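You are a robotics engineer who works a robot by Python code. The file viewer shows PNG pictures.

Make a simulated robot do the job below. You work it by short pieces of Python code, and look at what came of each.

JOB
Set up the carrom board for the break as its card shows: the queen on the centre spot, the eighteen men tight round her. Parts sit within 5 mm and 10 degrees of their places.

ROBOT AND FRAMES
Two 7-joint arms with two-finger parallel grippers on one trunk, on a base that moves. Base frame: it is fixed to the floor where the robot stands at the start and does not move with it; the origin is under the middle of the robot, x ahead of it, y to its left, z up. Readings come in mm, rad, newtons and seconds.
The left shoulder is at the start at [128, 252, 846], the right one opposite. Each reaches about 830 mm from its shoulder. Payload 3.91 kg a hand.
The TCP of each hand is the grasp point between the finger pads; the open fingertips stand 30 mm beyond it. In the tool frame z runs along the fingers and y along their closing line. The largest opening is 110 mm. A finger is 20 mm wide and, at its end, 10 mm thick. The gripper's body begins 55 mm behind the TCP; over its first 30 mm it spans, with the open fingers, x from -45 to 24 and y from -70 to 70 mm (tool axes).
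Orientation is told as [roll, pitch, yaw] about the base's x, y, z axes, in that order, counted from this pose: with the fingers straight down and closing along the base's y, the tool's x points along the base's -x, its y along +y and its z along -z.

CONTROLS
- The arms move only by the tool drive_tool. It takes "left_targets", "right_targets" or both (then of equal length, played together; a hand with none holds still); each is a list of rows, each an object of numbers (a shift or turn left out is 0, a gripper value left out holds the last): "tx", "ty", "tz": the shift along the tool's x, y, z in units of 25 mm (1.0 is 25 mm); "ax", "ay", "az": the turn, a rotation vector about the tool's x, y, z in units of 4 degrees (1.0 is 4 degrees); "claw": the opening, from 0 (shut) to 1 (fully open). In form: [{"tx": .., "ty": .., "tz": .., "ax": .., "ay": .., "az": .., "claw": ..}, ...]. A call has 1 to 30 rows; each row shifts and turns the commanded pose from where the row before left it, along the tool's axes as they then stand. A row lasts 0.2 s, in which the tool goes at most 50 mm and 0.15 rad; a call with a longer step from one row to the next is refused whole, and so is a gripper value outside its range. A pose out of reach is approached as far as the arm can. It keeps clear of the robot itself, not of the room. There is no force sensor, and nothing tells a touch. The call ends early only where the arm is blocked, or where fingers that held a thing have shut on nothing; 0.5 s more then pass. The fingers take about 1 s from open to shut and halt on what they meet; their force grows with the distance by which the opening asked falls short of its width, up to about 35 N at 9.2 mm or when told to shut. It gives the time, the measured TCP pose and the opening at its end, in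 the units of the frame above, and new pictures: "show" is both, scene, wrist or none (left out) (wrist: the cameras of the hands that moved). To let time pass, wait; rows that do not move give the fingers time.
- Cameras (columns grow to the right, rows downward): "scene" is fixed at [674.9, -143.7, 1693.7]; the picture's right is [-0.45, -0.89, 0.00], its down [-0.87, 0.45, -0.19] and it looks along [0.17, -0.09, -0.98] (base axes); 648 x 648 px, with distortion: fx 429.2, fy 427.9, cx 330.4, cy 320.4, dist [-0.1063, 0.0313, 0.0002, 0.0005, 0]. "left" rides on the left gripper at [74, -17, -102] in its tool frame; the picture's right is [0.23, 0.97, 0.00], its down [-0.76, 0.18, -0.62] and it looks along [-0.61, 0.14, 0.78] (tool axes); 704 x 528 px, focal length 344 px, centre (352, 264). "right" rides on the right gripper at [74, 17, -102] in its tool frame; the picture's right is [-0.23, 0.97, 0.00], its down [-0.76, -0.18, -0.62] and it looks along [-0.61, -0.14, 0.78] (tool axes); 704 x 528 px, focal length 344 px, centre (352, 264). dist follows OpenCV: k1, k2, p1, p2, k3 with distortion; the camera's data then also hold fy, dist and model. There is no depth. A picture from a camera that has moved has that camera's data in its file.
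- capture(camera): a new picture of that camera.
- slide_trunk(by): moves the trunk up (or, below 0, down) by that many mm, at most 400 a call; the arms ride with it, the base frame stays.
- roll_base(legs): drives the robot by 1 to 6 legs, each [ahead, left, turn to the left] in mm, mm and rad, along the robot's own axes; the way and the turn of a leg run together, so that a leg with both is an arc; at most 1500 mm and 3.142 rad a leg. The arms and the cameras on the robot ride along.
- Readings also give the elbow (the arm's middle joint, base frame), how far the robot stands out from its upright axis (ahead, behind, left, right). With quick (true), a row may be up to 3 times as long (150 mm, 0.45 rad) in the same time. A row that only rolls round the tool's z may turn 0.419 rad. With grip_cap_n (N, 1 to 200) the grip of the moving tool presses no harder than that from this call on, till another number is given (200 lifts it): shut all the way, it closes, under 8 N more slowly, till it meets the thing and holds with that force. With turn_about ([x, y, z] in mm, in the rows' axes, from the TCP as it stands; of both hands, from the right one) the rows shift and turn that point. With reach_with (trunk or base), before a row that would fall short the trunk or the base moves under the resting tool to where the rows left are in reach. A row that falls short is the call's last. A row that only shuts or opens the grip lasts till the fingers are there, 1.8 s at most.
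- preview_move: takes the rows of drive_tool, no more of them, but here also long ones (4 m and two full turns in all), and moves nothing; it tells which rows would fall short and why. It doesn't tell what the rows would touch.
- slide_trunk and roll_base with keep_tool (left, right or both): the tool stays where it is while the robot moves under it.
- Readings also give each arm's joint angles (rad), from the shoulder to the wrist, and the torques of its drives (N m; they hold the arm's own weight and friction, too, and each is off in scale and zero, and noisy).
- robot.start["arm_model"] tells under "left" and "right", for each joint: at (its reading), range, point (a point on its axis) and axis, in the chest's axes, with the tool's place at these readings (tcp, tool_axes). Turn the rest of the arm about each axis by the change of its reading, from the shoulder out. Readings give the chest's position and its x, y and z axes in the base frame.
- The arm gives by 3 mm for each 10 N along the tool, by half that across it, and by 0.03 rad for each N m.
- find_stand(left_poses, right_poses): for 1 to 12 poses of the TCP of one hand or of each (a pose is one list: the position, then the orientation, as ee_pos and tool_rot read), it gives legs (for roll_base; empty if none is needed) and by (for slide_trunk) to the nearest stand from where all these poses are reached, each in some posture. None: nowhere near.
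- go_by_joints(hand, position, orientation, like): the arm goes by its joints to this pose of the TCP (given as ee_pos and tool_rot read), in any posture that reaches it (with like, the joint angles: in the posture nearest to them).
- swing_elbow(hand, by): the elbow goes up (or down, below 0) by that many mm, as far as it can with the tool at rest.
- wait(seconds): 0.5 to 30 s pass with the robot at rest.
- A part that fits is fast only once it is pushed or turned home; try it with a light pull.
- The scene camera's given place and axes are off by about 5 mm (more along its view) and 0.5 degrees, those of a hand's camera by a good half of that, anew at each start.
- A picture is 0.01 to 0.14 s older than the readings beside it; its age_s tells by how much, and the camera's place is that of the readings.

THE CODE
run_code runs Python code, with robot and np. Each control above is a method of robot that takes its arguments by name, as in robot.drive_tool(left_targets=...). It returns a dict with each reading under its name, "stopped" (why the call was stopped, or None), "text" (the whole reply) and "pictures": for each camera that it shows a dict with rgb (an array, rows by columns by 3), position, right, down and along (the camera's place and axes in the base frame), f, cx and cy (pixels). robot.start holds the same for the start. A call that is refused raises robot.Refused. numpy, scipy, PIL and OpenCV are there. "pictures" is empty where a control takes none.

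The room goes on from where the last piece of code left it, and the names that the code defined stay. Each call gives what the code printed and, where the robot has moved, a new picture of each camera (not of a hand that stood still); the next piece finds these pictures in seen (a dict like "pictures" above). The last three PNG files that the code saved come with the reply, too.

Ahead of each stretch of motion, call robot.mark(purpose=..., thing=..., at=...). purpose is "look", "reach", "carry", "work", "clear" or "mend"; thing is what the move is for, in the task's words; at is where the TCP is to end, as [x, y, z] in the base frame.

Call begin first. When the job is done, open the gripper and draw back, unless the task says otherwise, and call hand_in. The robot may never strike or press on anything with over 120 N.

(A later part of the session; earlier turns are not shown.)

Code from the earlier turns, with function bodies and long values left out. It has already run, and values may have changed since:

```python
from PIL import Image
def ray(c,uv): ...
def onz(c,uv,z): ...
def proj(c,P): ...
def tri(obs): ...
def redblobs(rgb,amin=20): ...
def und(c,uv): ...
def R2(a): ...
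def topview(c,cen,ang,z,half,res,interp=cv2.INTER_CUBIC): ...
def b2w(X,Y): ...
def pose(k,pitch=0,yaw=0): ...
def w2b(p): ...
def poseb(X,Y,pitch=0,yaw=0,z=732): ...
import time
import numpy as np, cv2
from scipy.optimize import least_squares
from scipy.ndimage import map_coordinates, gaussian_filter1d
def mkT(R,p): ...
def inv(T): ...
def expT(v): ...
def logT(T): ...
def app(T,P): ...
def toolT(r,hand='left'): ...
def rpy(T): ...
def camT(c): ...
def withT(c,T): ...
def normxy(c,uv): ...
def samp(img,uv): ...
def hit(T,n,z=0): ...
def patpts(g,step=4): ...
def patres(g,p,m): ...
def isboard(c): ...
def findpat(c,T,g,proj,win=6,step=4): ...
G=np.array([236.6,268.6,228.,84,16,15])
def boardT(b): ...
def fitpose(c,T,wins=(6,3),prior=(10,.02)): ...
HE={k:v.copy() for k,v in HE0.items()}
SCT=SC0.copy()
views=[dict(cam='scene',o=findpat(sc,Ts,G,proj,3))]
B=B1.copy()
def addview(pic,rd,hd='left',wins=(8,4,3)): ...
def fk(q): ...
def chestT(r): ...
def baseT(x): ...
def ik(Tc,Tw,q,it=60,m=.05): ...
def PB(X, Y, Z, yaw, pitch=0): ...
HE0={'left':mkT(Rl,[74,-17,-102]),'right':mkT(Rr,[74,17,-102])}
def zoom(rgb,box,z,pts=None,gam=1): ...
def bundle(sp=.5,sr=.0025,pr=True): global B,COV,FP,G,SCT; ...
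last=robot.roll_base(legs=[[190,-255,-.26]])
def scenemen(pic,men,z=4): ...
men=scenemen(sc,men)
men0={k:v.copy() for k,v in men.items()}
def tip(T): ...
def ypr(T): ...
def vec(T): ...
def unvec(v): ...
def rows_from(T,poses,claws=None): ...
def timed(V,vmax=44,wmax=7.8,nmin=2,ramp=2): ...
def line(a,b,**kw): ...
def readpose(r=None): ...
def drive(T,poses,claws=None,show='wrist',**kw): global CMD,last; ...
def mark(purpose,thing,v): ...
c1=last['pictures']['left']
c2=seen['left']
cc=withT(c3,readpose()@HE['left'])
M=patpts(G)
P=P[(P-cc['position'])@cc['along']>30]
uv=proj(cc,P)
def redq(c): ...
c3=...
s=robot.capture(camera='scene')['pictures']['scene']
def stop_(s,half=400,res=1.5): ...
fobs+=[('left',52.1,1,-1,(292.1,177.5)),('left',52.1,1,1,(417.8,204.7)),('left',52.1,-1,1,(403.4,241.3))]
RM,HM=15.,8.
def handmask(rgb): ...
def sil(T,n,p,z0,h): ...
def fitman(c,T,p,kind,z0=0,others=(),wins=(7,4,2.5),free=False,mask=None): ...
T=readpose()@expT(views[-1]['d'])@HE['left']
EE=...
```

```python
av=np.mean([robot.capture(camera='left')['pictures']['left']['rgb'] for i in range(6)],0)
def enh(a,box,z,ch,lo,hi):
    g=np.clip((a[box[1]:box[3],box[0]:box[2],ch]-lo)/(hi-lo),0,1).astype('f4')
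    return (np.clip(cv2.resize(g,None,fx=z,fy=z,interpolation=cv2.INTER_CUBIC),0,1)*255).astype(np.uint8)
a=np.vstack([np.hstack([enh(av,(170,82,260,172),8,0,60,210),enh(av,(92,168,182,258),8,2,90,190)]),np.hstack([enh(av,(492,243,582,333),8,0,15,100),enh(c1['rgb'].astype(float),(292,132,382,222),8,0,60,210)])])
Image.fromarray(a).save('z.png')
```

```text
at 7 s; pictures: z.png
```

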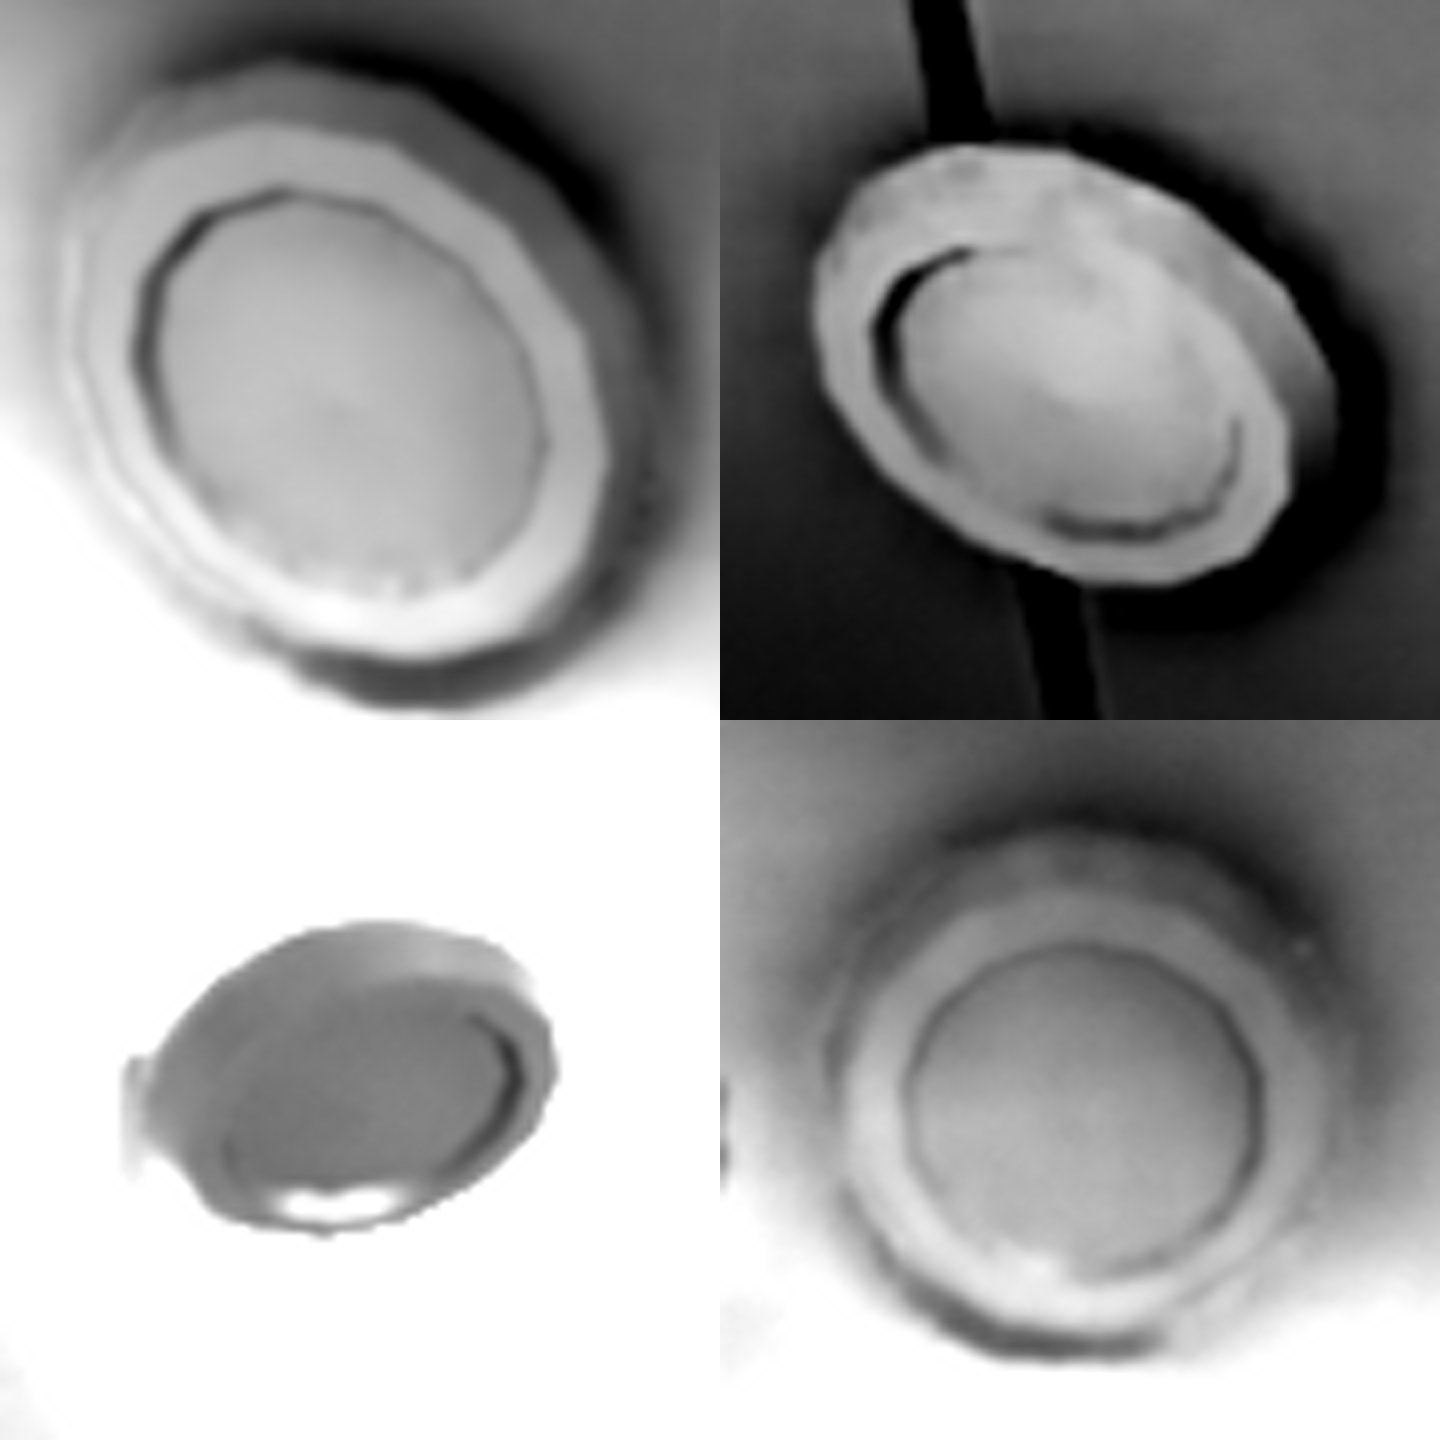

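```python
tv=np.array([(155,155),(265,123),(392,148),(500,225),(582,340),(610,460),(585,570),(505,643),(390,660)])/8+[170,82]
ev=np.array([(280,62),(425,92),(550,180),(637,300)])/8+[170,82]
def circ(P):
    s=least_squares(lambda x:np.hypot(*(P-x[:2]).T)-x[2],[*P.mean(0),12]);return s.x
for z in(7,8,9):
    P=hit(T,normxy(c3,tv),z);x=circ(P);print(z,x,np.diff(np.degrees(np.unwrap(np.arctan2(*(P-x[:2]).T)))))
    for ze in(0,2,3,4,5): print('   ',ze,np.hypot(*(hit(T,normxy(c3,ev),ze)-x[:2]).T))
def sil2(T,n,p,z0,r,rt,h,ze=None):
    ze=h/2 if ze is None else ze
    return np.min([np.linalg.norm(hit(T,n,z0+z)-p,axis=1)-rr for z,rr in((0,rt),(ze/2,(r+rt)/2),(ze,r),((ze+h)/2,(r+rt)/2),(h,rt))],0)
def vT(v): return inv(boardT(B))@v['Tt']@expT(v['d'])@HE[v['cam']]
obs=[('Q',T,normxy(c3,fitman(c3,T,men['Q'],'Q',free=True)['E']))]
for v in views[1:]:
    for k in('w8','b6','b9','b8','w7','w9','b7','b5','Q0'):
        p=men0['Q'] if k=='Q0' else men[k]
        if k=='Q0' and v is views[-1]: continue
        Tv=vT(v)
        if (np.r_[p,0]-Tv[:3,3])@Tv[:3,2]<50: continue
        o=fitman(v['pic'],Tv,p,k[0],wins=(4,3))
        if o and len(o['E'])>70: obs.append((k,Tv,normxy(v['pic'],o['E'])))
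ks=sorted({o[0] for o in obs});print([o[0] for o in obs])
f=lambda x:np.concatenate([sil2(Tv,n,x[4+2*ks.index(k):][:2],0,*x[:4])/.3 for k,Tv,n in obs])
s=least_squares(f,np.r_[15,13.5,8,4,np.concatenate([men0['Q'] if k=='Q0' else men[k] for k in ks])],loss='cauchy');print(s.x[:4],np.median(abs(s.fun))*.3)
for i,k in enumerate(ks): print(k,s.x[4+2*i:6+2*i],men0[k.replace('Q0','Q')])
```

```text
7 [-191.136 -192.576   14.208] [25.113 25.34  24.337 26.852 25.837 26.731 27.48  27.881]
    0 [15.714 15.311 15.102 15.418]
    2 [16.062 15.963 15.871 16.099]
    3 [16.251 16.293 16.256 16.443]
    4 [16.449 16.627 16.64  16.789]
    5 [16.656 16.963 17.024 17.137]
8 [-191.531 -192.267   14.114] [25.113 25.34  24.337 26.852 25.837 26.731 27.48  27.881]
    0 [15.444 14.875 14.601 14.964]
    2 [15.772 15.519 15.37  15.64 ]
    3 [15.95  15.847 15.754 15.981]
    4 [16.139 16.177 16.138 16.325]
    5 [16.337 16.511 16.523 16.671]
9 [-191.927 -191.959   14.021] [25.113 25.34  24.337 26.852 25.837 26.731 27.48  27.881]
    0 [15.186 14.443 14.099 14.514]
    2 [15.492 15.08  14.868 15.184]
    3 [15.66  15.403 15.252 15.523]
    4 [15.838 15.731 15.637 15.864]
    5 [16.027 16.061 16.021 16.208]
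['Q', 'b6', 'b9', 'w9', 'b7', 'w8', 'b9', 'b8', 'w7', 'Q0', 'b6', 'b9', 'b8', 'w9', 'b7', 'w8', 'b9', 'b8', 'w7', 'b7', 'b5', 'Q0', 'w8', 'b6', 'b8', 'w7', 'b7', 'Q0', 'w8', 'b5', 'w8', 'b6']
[15.005 13.252  7.749  3.282] 0.22125215112752272
Q [-192.068 -192.551] [-179.591 -127.926]
Q0 [-180.094 -128.374] [-179.591 -127.926]
b5 [ -62.542 -302.376] [ -62.784 -302.026]
b6 [-139.376   -3.468] [-139.466   -3.327]
b7 [-137.453  239.211] [-137.351  238.655]
b8 [-184.675  160.802] [-184.775  160.518]
b9 [-256.751   47.378] [-256.038   47.446]
w7 [ -86.523 -131.281] [ -87.877 -132.751]
w8 [-138.196 -231.397] [-139.817 -231.331]
w9 [-237.54   305.723] [-239.315  306.062]
at 7 s; pictures: none, as the robot has not moved
```

```python
for i,k in enumerate(ks):
    if k!='Q0': men[k]=s.x[4+2*i:6+2*i].copy()
def ss_(x): x=np.clip(x,0,1);return x*x*(3-2*x)
def trap(x,a=.3):
    x=np.clip(x,0,1);v=1/(1-a)
    return np.where(x<a,v*x*x/(2*a),np.where(x>1-a,1-v*(1-x)**2/(2*a),v*(x-a/2)))
def arc(a,b,zc,lead=0.,tail=0.,up=2.,down=2.5,nmin=3,vmax=46,wmax=18):
    a=np.array(a,float);b=np.array(b,float);N=nmin
    while True:
        t=np.arange(N+1.);u=trap((t-lead)/(N-lead-tail));V=a+(b-a)*u[:,None]
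        V[:,2]=a[2]+(zc-a[2])*ss_(t/up)+(b[2]-zc)*ss_((t-N+down)/down)
        Ts=[unvec(v) for v in V];D=np.array([logT(inv(p)@q) for p,q in zip(Ts,Ts[1:])])
        if np.linalg.norm(D[:,:3],axis=1).max()<=vmax and np.linalg.norm(D[:,3:],axis=1).max()<=.146: return Ts[1:]
        N+=1
def locate(pic=None,pr=True):
    """tool pose in the board frame from reading and picture"""
    global PIC,CUR,OBS
    PIC=pic or robot.capture(camera='left')['pictures']['left'];T0=readpose();d=np.zeros(6);n=0
    for w in(6,3):
        o=findpat(PIC,T0@expT(d)@HE['left'],G,proj,w,3)
        if o is None: break
        f=lambda d:np.r_[patres(G,hit(T0@expT(d)@HE['left'],o['n']),o['m'])*o['sc']/.5,d[:3]/.6,d[3:]/.002]
        g=lambda d:(lambda r:np.r_[r[:-6]/(1+r[:-6]**2)**.35,r[-6:]])(f(d))
        d=least_squares(g,d,x_scale=[1,1,1,.003,.003,.003]).x;n=len(o['n'])
    OBS=o;CUR=T0@expT(d)
    if pr: print('   seen',vec(CUR).round(2),'pts',n)
    return CUR
locate()
goal=np.r_[men['Q'],1.5,0,0,0]
mark('reach','the queen',goal)
ps=arc(vec(CUR),goal,26,tail=1.5,down=3.5,nmin=6);print([vec(p)[:3].round(1) for p in ps])
drive(CUR,ps,show=None);locate()
Image.fromarray(zoom(PIC['rgb'],(230,120,470,320),5)).save('z.png')
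```

```text
seen [-179.24 -128.42   28.05   -0.08    0.1    -0.16] pts 165
[array([-180.8, -136. ,   27. ]), array([-184.6, -155.4,   26. ]), array([-188.7, -175.8,   24.6]), array([-191.7, -190.7,   16.4]), array([-192.1, -192.6,    6.4]), array([-192.1, -192.6,    1.5])]
t 8.5 n 6 aim [-192.1 -192.6    1.5    0.     0.     0. ] read [-192.  -192.8    7.1   -0.4   -0.3    0.3] w 51.2 q [ 2.21  0.29 -1.62  1.63  1.54 -1.51  1.5 ] elb z 944.1 chest z 968.1
   seen [-192.29 -192.09    8.19   -0.11   -0.15    0.34] pts 142
at 9 s; pictures: scene, left, z.png
```

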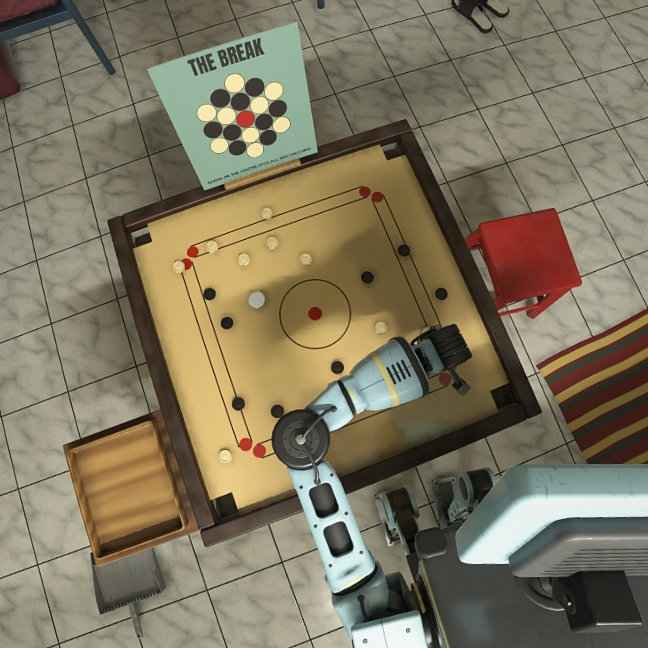

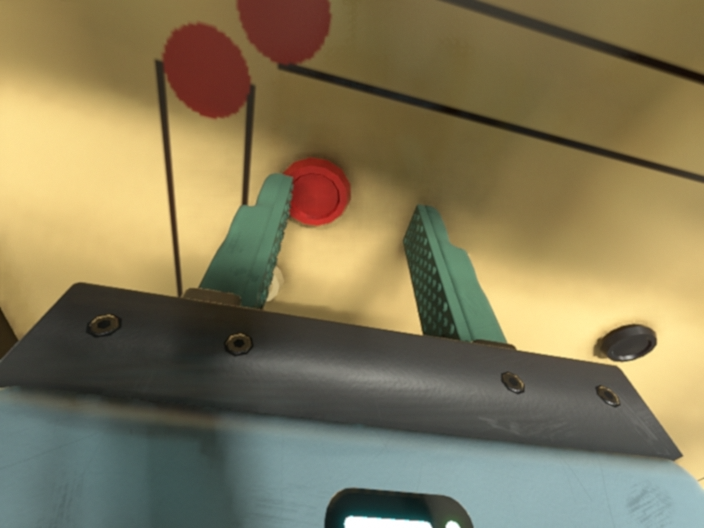

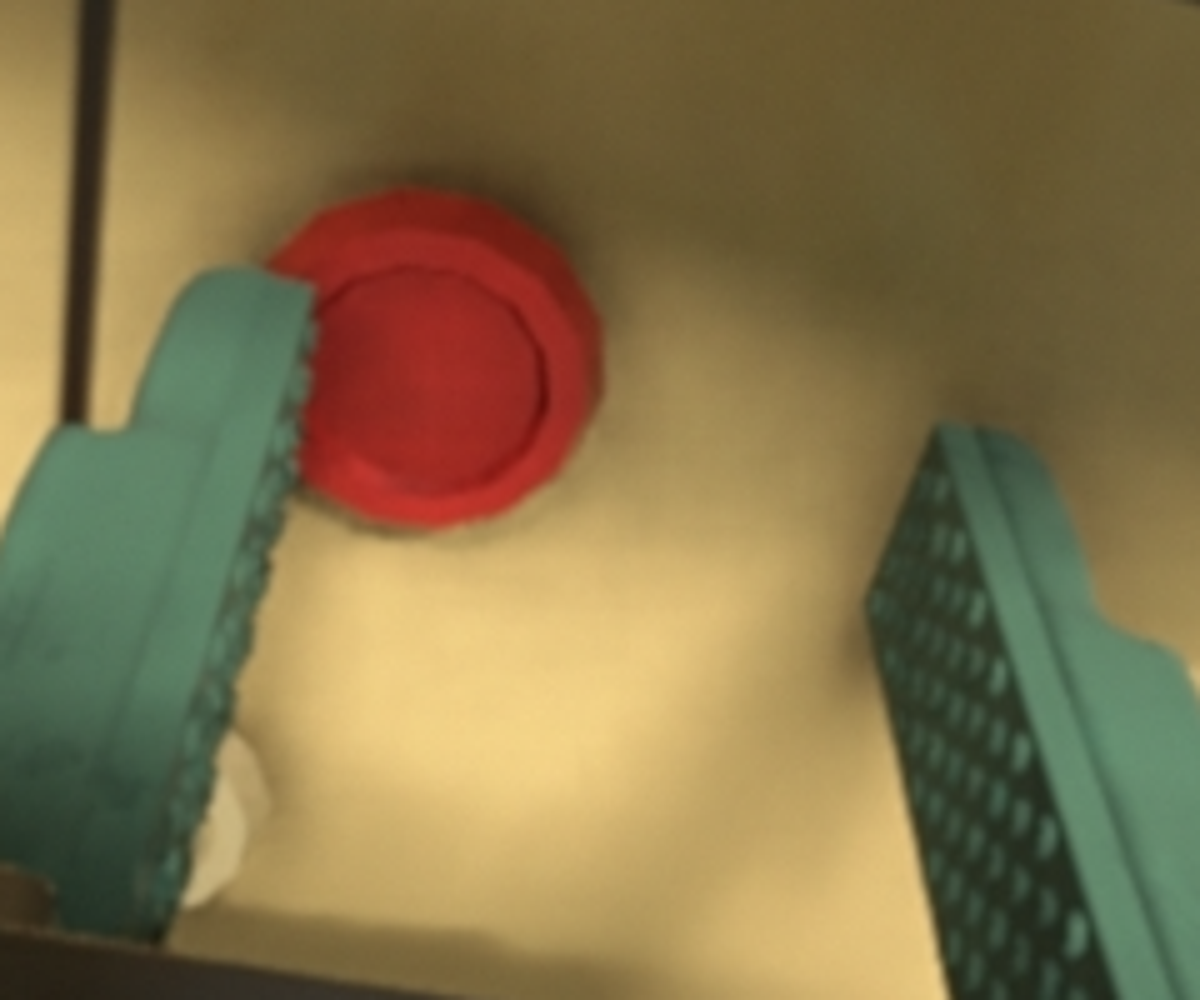

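```python
RM,RT,HM=15.2,13.6,8.2
def fitman(c,T,p,kind,z0=0,others=(),wins=(7,4,2.5),mask=None):
    cc=withT(c,T);img=c['rgb'].astype(float);mask=handmask(c['rgb']) if mask is None else mask
    p=np.array(p,float);dr=0;th=np.arange(96)*np.pi/48;N=np.c_[np.cos(th),np.sin(th)]
    for w in wins:
        sl=((T[:2,3]-p-RM*N)*N).sum(1)/(T[2,3]-z0-HM/2);k=(RM-RT)/(HM/2)
        P=np.c_[p+(dr+np.where(abs(sl)<k,RM,RT))[:,None]*N,z0+np.where(sl>k,0,np.where(sl<-k,HM,HM/2))]
        if ((P-T[:3,3])@T[:3,2]).min()<30: return None
        uv=proj(cc,P);t=proj(cc,P+.1*np.c_[-N[:,1],N[:,0],0*th])-uv;t/=np.linalg.norm(t,axis=1,keepdims=True);n=np.c_[-t[:,1],t[:,0]]
        n*=np.sign(((uv-uv.mean(0))*n).sum(1))[:,None]
        ok=(uv[:,0]>8)&(uv[:,0]<696)&(uv[:,1]>8)&(uv[:,1]<500)
        for o,oz in others: ok&=sil2(T,normxy(c,uv),o,oz,RM,RT,HM)>1.3
        ss=np.arange(-w-3,w+3.01,.25);A=samp(img,uv[:,None]+n[:,None]*ss[None,:,None]);D=gaussian_filter1d(A,3,axis=1,order=1)*4
        g={'w':-D[...,2],'b':D[...,0]*np.clip(80/(A[...,0]+1),0,1)**1.0,'Q':np.maximum(D[...,1],-D[...,0])}[kind];inw=np.where(abs(ss)<=w)[0];E=[]
        for i in np.where(ok)[0]:
            j=inw[np.argmax(g[i,inw])]
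            if g[i,j]<4 or j in(inw[0],inw[-1]): continue
            gg=D[i,:,0] if kind=='b' else g[i]
            y=np.clip(gg[j-8:j+9]-.5*gg[j],0,None);s=(y*ss[j-8:j+9]).sum()/y.sum();e=uv[i]+s*n[i]
            if not mask[min(527,max(0,int(e[1]))),min(703,max(0,int(e[0])))]: E.append(e)
        if len(E)<10: return None
        E=np.array(E);nn=normxy(c,E)
        f=lambda x:np.r_[(sil2(T,nn,x[:2],z0,RM,RT,HM)-x[2])/.25,x[2]/.1]
        s=least_squares(f,[*p,dr],loss='cauchy' if w<5 else 'soft_l1');p=s.x[:2];dr=np.clip(s.x[2],-.4,.4)
    return dict(p=p,dr=s.x[2],E=E,n=int((abs(s.fun[:-1])<2).sum()),med=np.median(abs(s.fun[:-1]))*.25)
def see(k,p=None,**kw):
    o=fitman(PIC,CUR@HE['left'],men[k] if p is None else p,k[0],**kw)
    print('   ',k,None if o is None else (o['p'].round(2),'dr',round(o['dr'],2),'n',o['n'],len(o['E']),'med',round(o['med'],2)));return o
views.append(dict(cam='left',o=OBS,Tt=toolT(last),pic=PIC))
o=see('Q',hit(CUR@HE['left'],normxy(PIC,[[315,191]]),4)[0]);print(o['p']-men['Q'],men['Q']-men0['Q']);men['Q']=o['p']
a=vec(CUR);a[2]=1.5;a[3:]=0
mark('mend','the queen',np.r_[men['Q'],1.5,0,0,0])
ps=arc(a,np.r_[men['Q'],15,0,0,0],15,lead=1.2,up=1.6,nmin=4)
drive(unvec(a),ps,show=None);locate();o=see('Q')
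```

```text
Q (array([-194.85, -208.77]), 'dr', np.float64(0.16), 'n', 69, 70, 'med', np.float64(0.1))
[ -2.784 -16.22 ] [-12.477 -64.625]
t 9.8 n 4 aim [-194.9 -208.8   15.     0.     0.     0. ] read [-194.7 -208.9   13.5    0.2    0.     0.3] w 51.9 q [ 2.22  0.24 -1.61  1.59  1.55 -1.53  1.51] elb z 950.0 chest z 967.9
   seen [-195.06 -208.75   13.51    0.25    0.      0.31] pts 133
    Q (array([-194.85, -209.24]), 'dr', np.float64(0.12), 'n', 96, 96, 'med', np.float64(0.1))
at 10 s; pictures: scene, left
```

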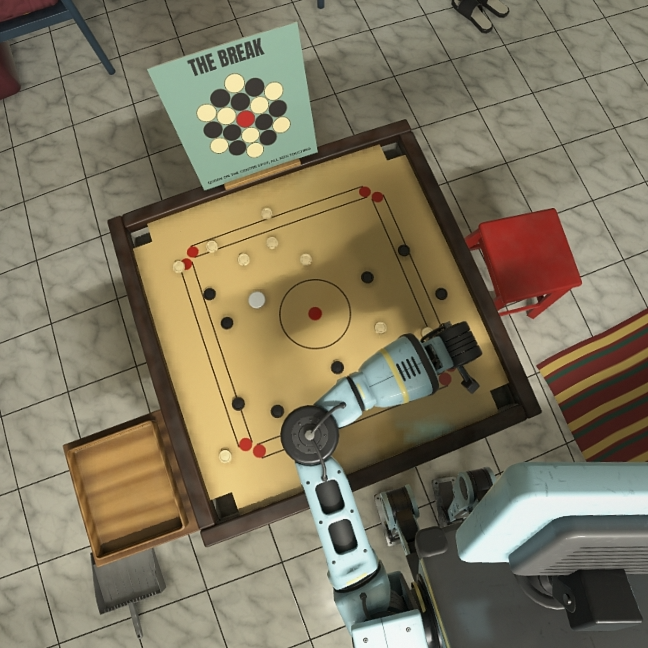

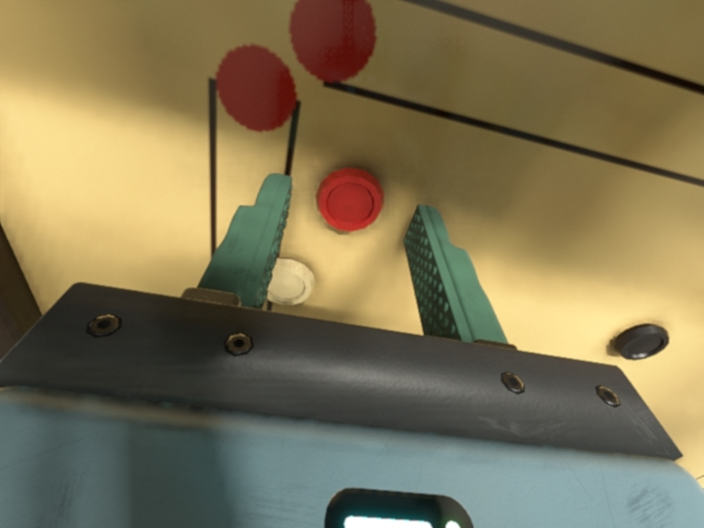

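```python
def keepview(): 
    if OBS is not None and len(OBS['n'])>40: views.append(dict(cam='left',o=OBS,Tt=toolT(last),pic=PIC))
keepview();men['Q']=o['p']
goal=np.r_[men['Q'],1.2,0,0,0]
mark('reach','the queen',goal)
ps=arc(vec(CUR),goal,vec(CUR)[2],tail=1,down=3,nmin=3)
drive(CUR,ps,[48,44,40],show=None);locate();o=see('Q');keepview()
pre=PIC
if vec(CUR)[2]<2.8 and np.linalg.norm(o['p']-vec(CUR)[:2])<3:
    drive(CUR,[CUR],[26],show=None);locate();o=see('Q')
Image.fromarray(np.hstack([zoom(p['rgb'],(260,140,440,320),4) for p in(pre,PIC)])).save('z.png')
```

```text
t 10.9 n 3 aim [-194.9 -209.2    1.2    0.     0.     0. ] read [-195.3 -208.6    1.5    0.2   -0.1   -0.1] w 39.8 q [ 2.2   0.23 -1.62  1.58  1.53 -1.51  1.5 ] elb z 939.4 chest z 967.9
   seen [-194.33 -209.33    0.95    0.24   -0.08   -0.06] pts 124
    Q (array([-194.85, -209.19]), 'dr', np.float64(0.09), 'n', 86, 91, 'med', np.float64(0.12))
t 11.5 n 1 aim [-194.3 -209.3    0.9    0.2   -0.1   -0.1] read [-195.3 -208.6    1.5   -0.1    0.    -0.1] w 29.7 q [ 2.2   0.24 -1.62  1.59  1.53 -1.51  1.5 ] elb z 942.2 chest z 967.9
   seen [-194.62 -209.07    0.98   -0.07   -0.01   -0.05] pts 129
    Q (array([-194.96, -209.01]), 'dr', np.float64(0.12), 'n', 63, 66, 'med', np.float64(0.09))
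at 12 s; pictures: scene, left, z.png
```

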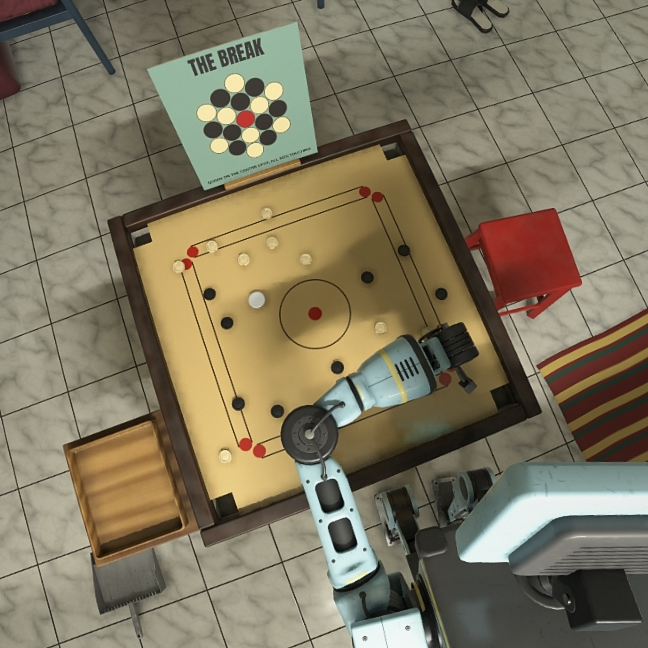

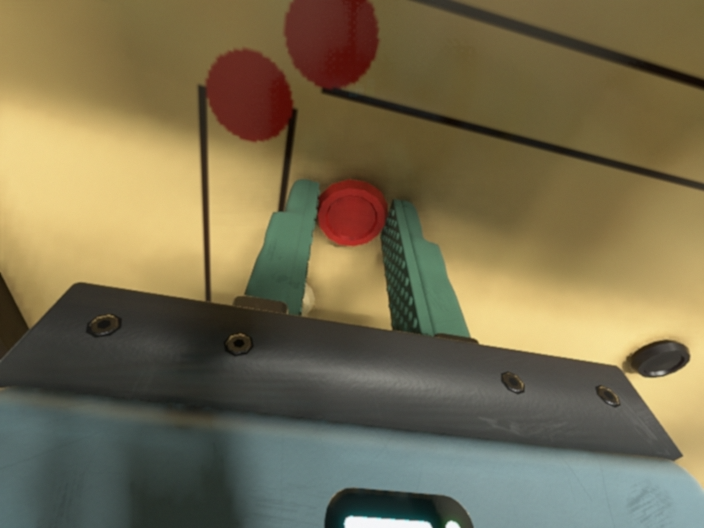

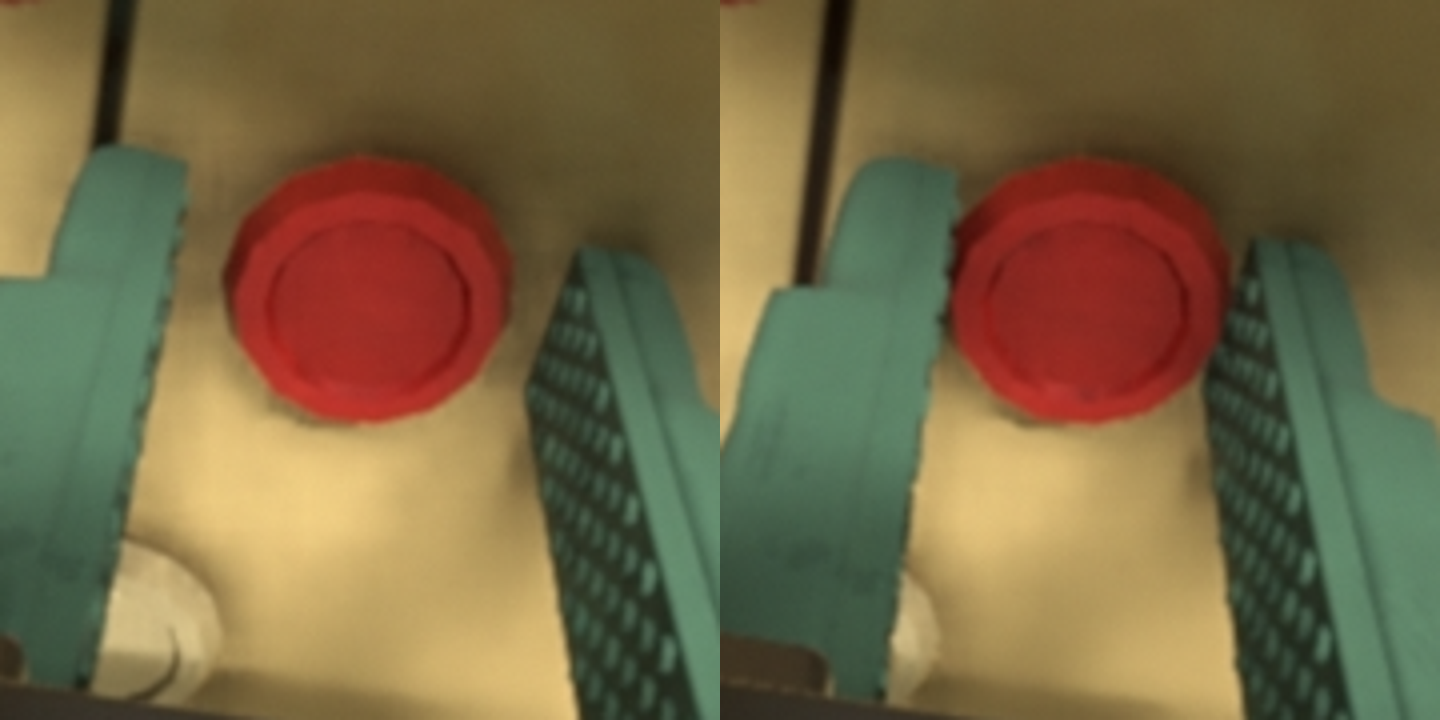

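```python
def inhand(o): return app(inv(CUR),np.r_[o['p'],0])
def toolfor(p,z,yaw,pitch=0):
    """tool vec that puts the held man's underside centre at (p,z)"""
    T=unvec(np.array([0,0,0,0,pitch,yaw],float));T[:3,3]=np.r_[p,z]-T[:3,:3]@GRIP;v=vec(T);v[5]=yaw;return v
GRIP=inhand(o);print(GRIP)
mark('carry','the queen',toolfor([0,0],0,0))
ps=arc(vec(CUR),toolfor([0,0],7,0),26,lead=.8,down=3)
drive(CUR,ps,show=None);locate();keepview();p=app(CUR,GRIP);print(p);o=see('Q',p[:2],z0=p[2])
bundle()
```

```text
[ 0.34   0.053 30.975]
t 14.0 n 10 aim [ 0.3 -0.1  8.   0.   0.   0. ] read [ 0.3 -0.8  8.7 -0.1  0.  -0.1] w 29.7 q [ 2.21  0.48 -1.6   1.02  1.57 -1.52  0.7 ] elb z 945.0 chest z 968.1
   seen [-0.2  -0.51  8.73 -0.06  0.07 -0.03] pts 188
[-0.54  -0.455  7.753]
    Q (array([-0.43, -0.56]), 'dr', np.float64(0.25), 'n', 65, 71, 'med', np.float64(0.1))
B [ 876.564 -218.829  699.209   -0.111] [0.479 0.242 0.733 0.001]
G [238.673 270.473 229.599  84.095  16.125  14.838] 0.1634555611951756
HEl [  72.008  -17.853 -100.594] [ 3.647 10.52   2.465] [0.173 0.275 0.716] [1.048 0.971 0.905] FP [ 0.813  9.618 29.77 ] [0.218 0.083 0.296]
fres [ 0.2 -0.2  0.1  0.4 -0.1  0.5 -0.2  0.1 -0.1  0.5 -0.   0.3  0.  -0.2 -0.3 -0.3 -0.1 -0.2  0.3 -0.2  0.1 -0.5]
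left 165 [ 0.57  0.13 -0.22] [ 2.7 -2.4  0.4]
right 287 [0.   0.74 0.45] [-0.4 -0.8  1. ]
left 310 [-0.49 -0.53  0.65] [-0.3  2.7 -1.9]
right 530 [ 0.28  0.03 -0.06] [-1.   2.2 -0.3]
left 561 [ 0.12 -0.8  -1.02] [-1.2 -1.   0.1]
right 191 [-0.04  0.09 -0.06] [-0.7 -0.2  1.6]
left 127 [-0.66  0.37  0.35] [ 1.3 -1.1 -0. ]
left 142 [ 0.18  0.41 -0.95] [-6.   3.  -0.6]
left 133 [0.39 0.11 0.1 ] [0.7 0.1 1.1]
left 124 [-0.92 -0.75  0.71] [ 0.4 -0.2  0.4]
left 188 [0.45 0.23 0.06] [ 1.3  0.2 -1.3]
at 14 s; pictures: scene, left
```

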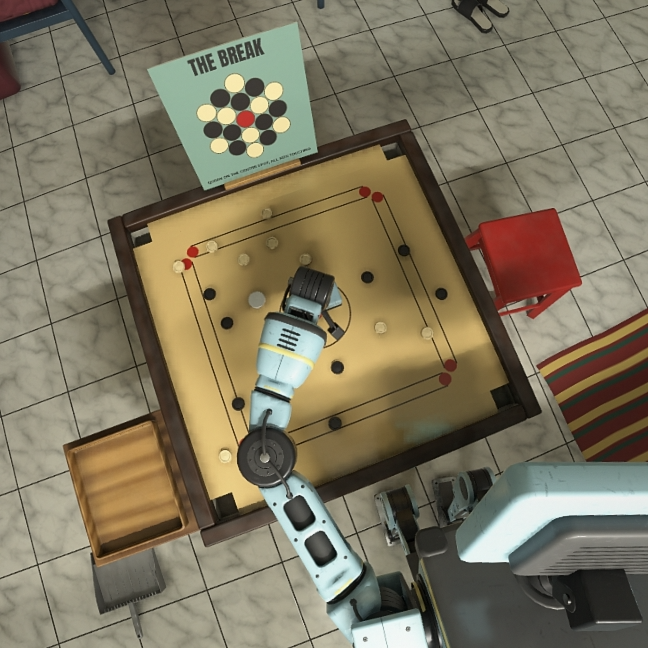

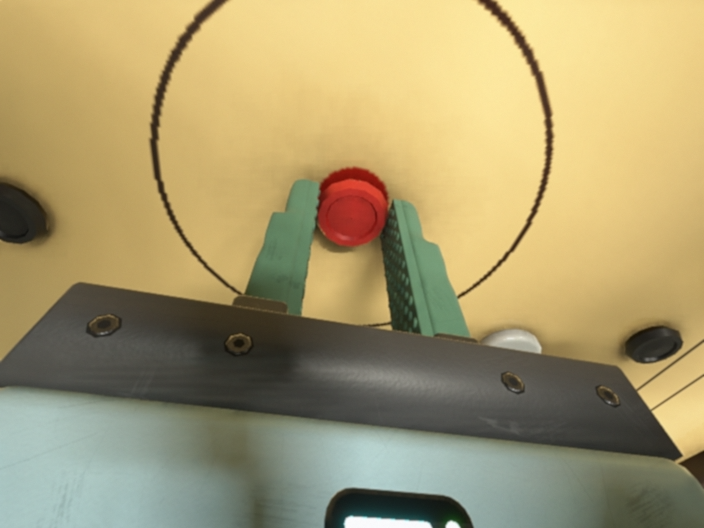

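```python
views=[v for v in views if not(v['cam']=='left' and len(v['o']['n'])==142)];bundle(pr=False)
_pp=patpts
def patpts(g,step=4):
    M=_pp(g,step);return M[M[:,4]!=2]
locate();p=app(CUR,GRIP);print(p)
goal=toolfor([0,0],-.2,0)
mark('carry','the queen',goal)
drive(CUR,arc(vec(CUR),goal,vec(CUR)[2],tail=.5,down=2,nmin=2),show=None);locate();p=app(CUR,GRIP);print(p)
if p[2]<.8 and np.hypot(*p[:2])<1:
    mark('clear','the queen',goal+[0,0,20,0,0,0])
    drive(CUR,[CUR],[36],show=None);locate();o=see('Q',p[:2]);men['Q']=o['p'];keepview()
Image.fromarray(zoom(PIC['rgb'],(230,120,470,320),5)).save('z.png')
```

```text
B [ 876.393 -218.783  699.501   -0.111] [0.487 0.249 0.743 0.001]
G [238.587 270.382 229.534  84.064  16.122  14.799] 0.16738198296868242
HEl [  72.11   -17.739 -100.623] [3.326 9.722 2.041] [0.181 0.279 0.719] [1.098 1.024 0.941] FP [ 0.831  9.623 29.771] [0.219 0.083 0.296]
   seen [-0.25 -0.48  8.61 -0.08 -0.01 -0.03] pts 172
[-0.587 -0.432  7.635]
t 14.7 n 2 aim [ 0.3 -0.1  0.8  0.   0.   0. ] read [ 1.6 -0.9  1.2 -0.1  0.  -0. ] w 29.7 q [ 2.19  0.47 -1.6   1.01  1.57 -1.5   0.69] elb z 943.6 chest z 968.1
   seen [ 1.19 -0.42  0.93 -0.08 -0.   -0.04] pts 161
[ 0.855 -0.367 -0.04 ]
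t 15.3 n 1 aim [ 1.2 -0.4  0.9 -0.1 -0.  -0. ] read [ 1.4 -0.4  0.8 -0.1  0.  -0. ] w 35.8 q [ 2.19  0.47 -1.6   1.01  1.57 -1.5   0.69] elb z 943.6 chest z 968.1
   seen [ 1.09 -0.05  0.47 -0.04 -0.04 -0.03] pts 156
    Q (array([ 0.91, -0.7 ]), 'dr', np.float64(0.17), 'n', 75, 87, 'med', np.float64(0.15))
at 15 s; pictures: scene, left, z.png
```

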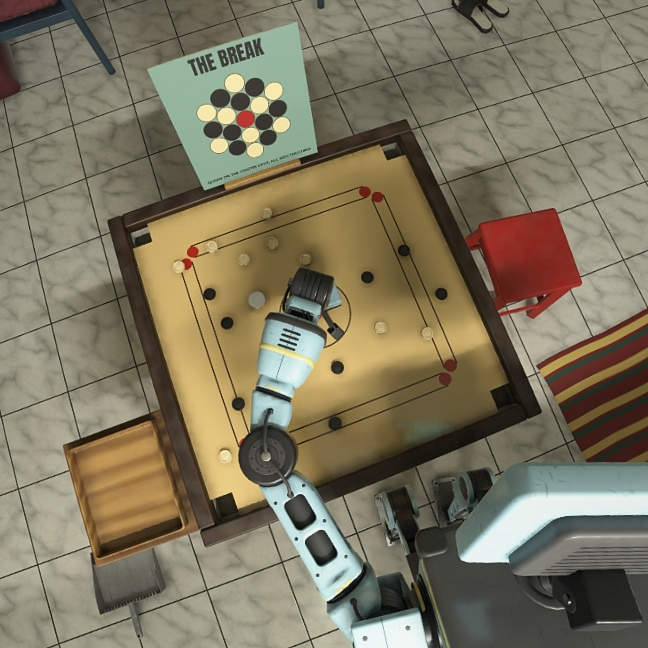

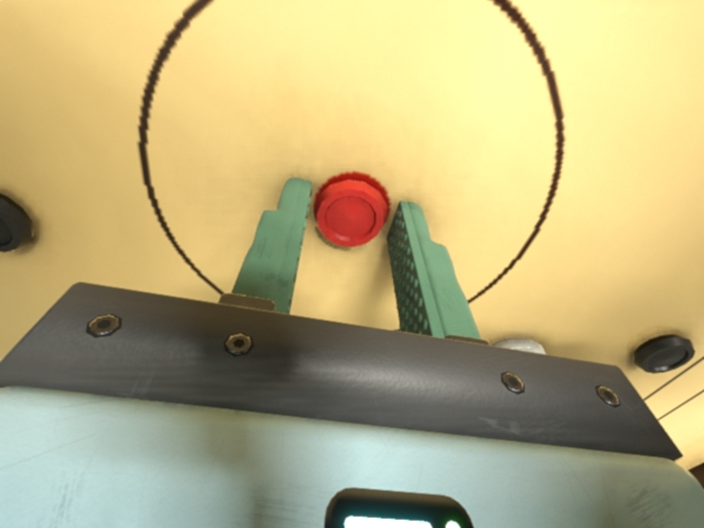

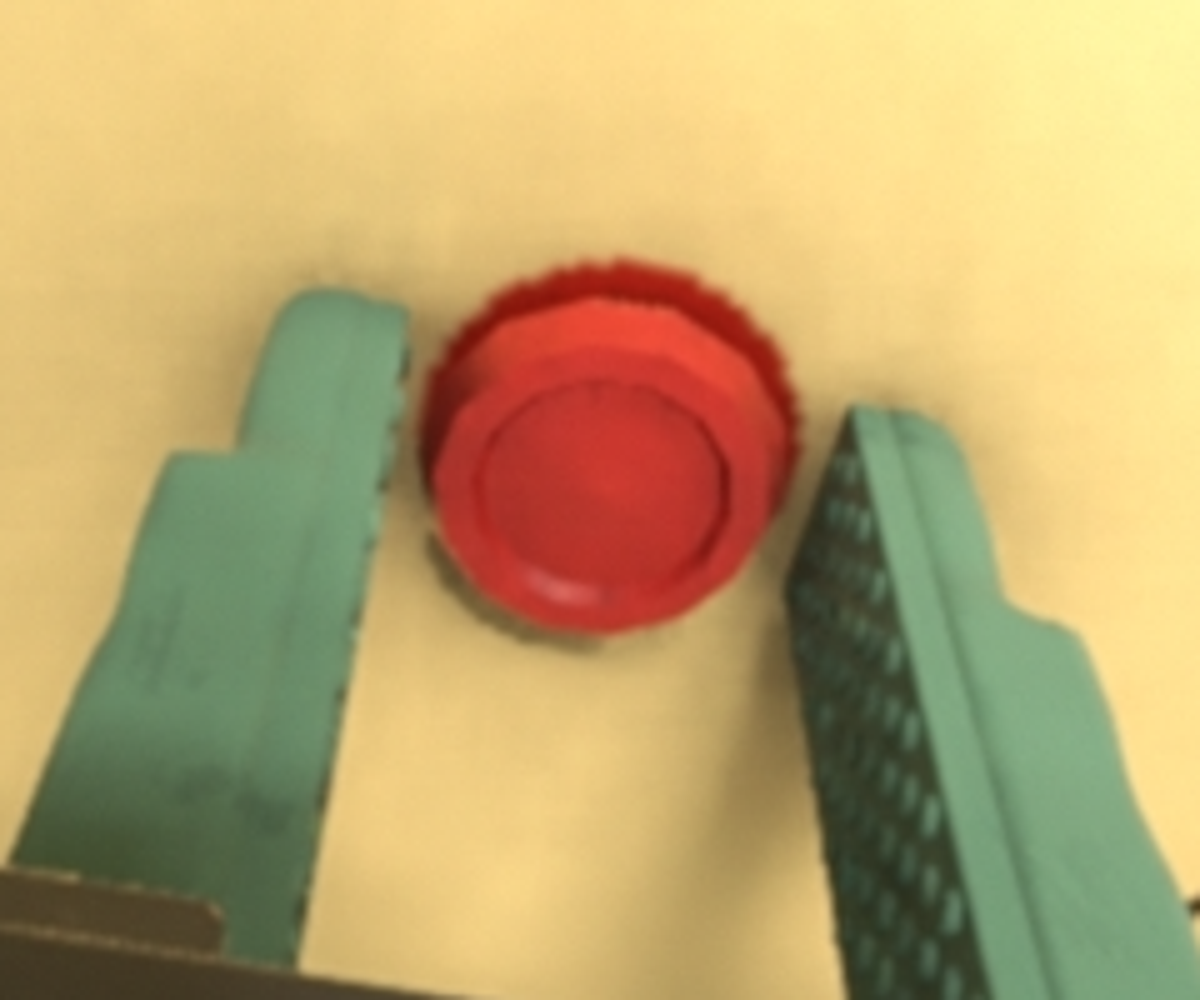

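```python
D=31.2;L0=np.array([.7,-.4])
def dirv(a): return np.array([np.cos(np.radians(a)),np.sin(np.radians(a))])
def slot(s): return L0+{'I':D,'E':D*3**.5,'C':2*D,'Q':0}[s[0]]*dirv(float(s[1:] or 0))
placed={'Q':'Q'}
CE=vec(CUR)-[.4,0,0,0,0,0];CE[3:5]=0
def go(ps,claws=None,gain=.5):
    """drive from the estimated commanded pose, then look"""
    global CE
    drive(unvec(CE),ps,claws,show=None);locate()
    a=vec(ps[-1]);a[5]=CE[5]+sum((ypr(q)[2]-ypr(p)[2]+180)%360-180 for p,q in zip([unvec(CE)]+ps,ps))
    e=vec(CUR)-a;e[5]=(e[5]+180)%360-180
    CE=a+e*[gain,gain,gain,gain*.6,gain*.6,gain*.6]
def name(k): return {'w':'a white man','b':'a black man','Q':'the queen'}[k[0]]
def pickvec(k,yaw,off,z): return np.r_[men[k]-off*dirv(yaw),z,0,0,yaw]
def hover(k,yaw,off):
    mark('reach',name(k),pickvec(k,yaw,off,1.3))
    ps=arc(CE,pickvec(k,yaw,off,15),26,lead=1.2,up=2.2,down=2.5,nmin=5)
    go(ps,[None,None,44]+[52]*(len(ps)-3));keepview()
    o=see(k);assert o and o['n']>45 and np.linalg.norm(o['p']-men[k])<4,'man not where expected'
    men[k]=o['p']
def grab(k,yaw,off):
    global GRIP,GPIC
    ps=arc(CE,pickvec(k,yaw,off,1.2),CE[2],tail=1,down=3,nmin=3)
    go(ps+[ps[-1]],[48,44,40,26])
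    o=see(k);assert o and o['n']>30 and 28<last['left_width']<32,'grip?'
    GRIP=inhand(o);GPIC=PIC;print('    grip',GRIP);assert GRIP[2]<33
def others(k,held=True):
    return [(men[j],0) for j in placed if j!=k]+([(app(CUR,GRIP)[:2],app(CUR,GRIP)[2])] if held else [])
def survey(held=True,upd=False):
    mask=handmask(PIC['rgb']);out={}
    for j,s in placed.items():
        o=fitman(PIC,CUR@HE['left'],men[j],j[0],others=others(j,held),wins=(4,2.5),mask=mask)
        if o and o['n']>14: out[j]=o
    print('    off slot:','; '.join(f"{placed[j]} {(o['p']-slot(placed[j])).round(1)} n{o['n']}" for j,o in out.items()));return out
def bring(k,s,yaw,u,short=0,pitch=0):
    mark('carry',name(k),toolfor(slot(s)+short*dirv(u),0,yaw,pitch))
    ps=arc(CE,toolfor(slot(s)+(short+4)*dirv(u),7,yaw,pitch),26+(CE[2]-1.2),lead=.8,tail=1.2,down=3,nmin=6)
    go(ps);keepview();p=app(CUR,GRIP);print('    held at',p[:2]-slot(s),p[2])
    o=see(k,p[:2],z0=p[2],wins=(4,2.5));assert o and np.linalg.norm(o['p']-p[:2])<1.2 and 28<last['left_width']<32,'slipped?'
    survey()
def setdown(k,s,yaw,u,short=0,pitch=0,adj=(0,0)):
    tg=slot(s)+short*dirv(u)+adj;g=toolfor(tg,0,yaw,pitch);a=CE.copy()
    V=[a+(g-a)*np.array([l,l,z,1,1,1]) for l,z in((.2,.6),(.7,.92),(1,1))]
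    go([unvec(v) for v in V]);p=app(CUR,GRIP);e=p-np.r_[tg,0];print('    set err',e)
    men[k]=p[:2];return e
def release(k,s,w=35):
    mark('clear',name(k),CE+[0,0,20,0,0,0]);go([unvec(CE)],[w],gain=.2);placed[k]=s;survey(False)
def shot(fn='z.png'):
    cc=withT(PIC,CUR@HE['left']);a=topview(cc,np.zeros(2),0,HM,100,4)
    for s in placed.values():
        p=slot(s);cv2.circle(a,(int((100-p[1])*4*16)-8,int((100-p[0])*4*16)-8),int(10.3*4*16),(0,120,255),1,cv2.LINE_AA,4)
    Image.fromarray(np.hstack([a,zoom(PIC['rgb'],(252,110,452,310),4)])).save(fn)
hover('w7',0,0);grab('w7',0,0);bring('w7','I180',0,180);shot()
```

```text
t 17.2 n 7 aim [ -86.5 -131.3   15.     0.     0.     0. ] read [ -87.4 -130.8   13.9   -0.    -0.1   -0. ] w 51.5 q [ 2.21  0.35 -1.6   1.33  1.55 -1.53  1.13] elb z 946.5 chest z 967.8
   seen [ -87.76 -130.93   14.1     0.03   -0.17    0.  ] pts 181
    w7 (array([ -87.94, -132.14]), 'dr', np.float64(0.26), 'n', 78, 86, 'med', np.float64(0.11))
t 18.6 n 4 aim [ -87.9 -132.1    1.2    0.     0.     0. ] read [ -87.2 -133.     1.5   -0.    -0.1   -0. ] w 29.9 q [ 2.2   0.34 -1.63  1.32  1.56 -1.5   1.12] elb z 942.8 chest z 968.1
   seen [ -87.68 -133.24    0.95    0.02   -0.12   -0.07] pts 157
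    w7 (array([ -87.39, -133.11]), 'dr', np.float64(0.31), 'n', 67, 67, 'med', np.float64(0.09))
    grip [-0.291  0.129 30.952]
t 20.5 n 7 aim [-34.8  -0.5   8.    0.    0.    0. ] read [-34.6   0.3   7.1  -0.   -0.1  -0. ] w 29.8 q [ 2.2   0.58 -1.61  1.25  1.56 -1.51  0.83] elb z 946.8 chest z 968.3
   seen [-33.82   0.61   7.4   -0.    -0.09  -0.04] pts 186
    held at [-3.028  1.143] 6.4519843400157875
    w7 (array([-33.42,   0.67]), 'dr', np.float64(0.41), 'n', 66, 66, 'med', np.float64(0.09))
    off slot: Q [-0.  -0.1] n53
at 20 s; pictures: scene, left, z.png
```

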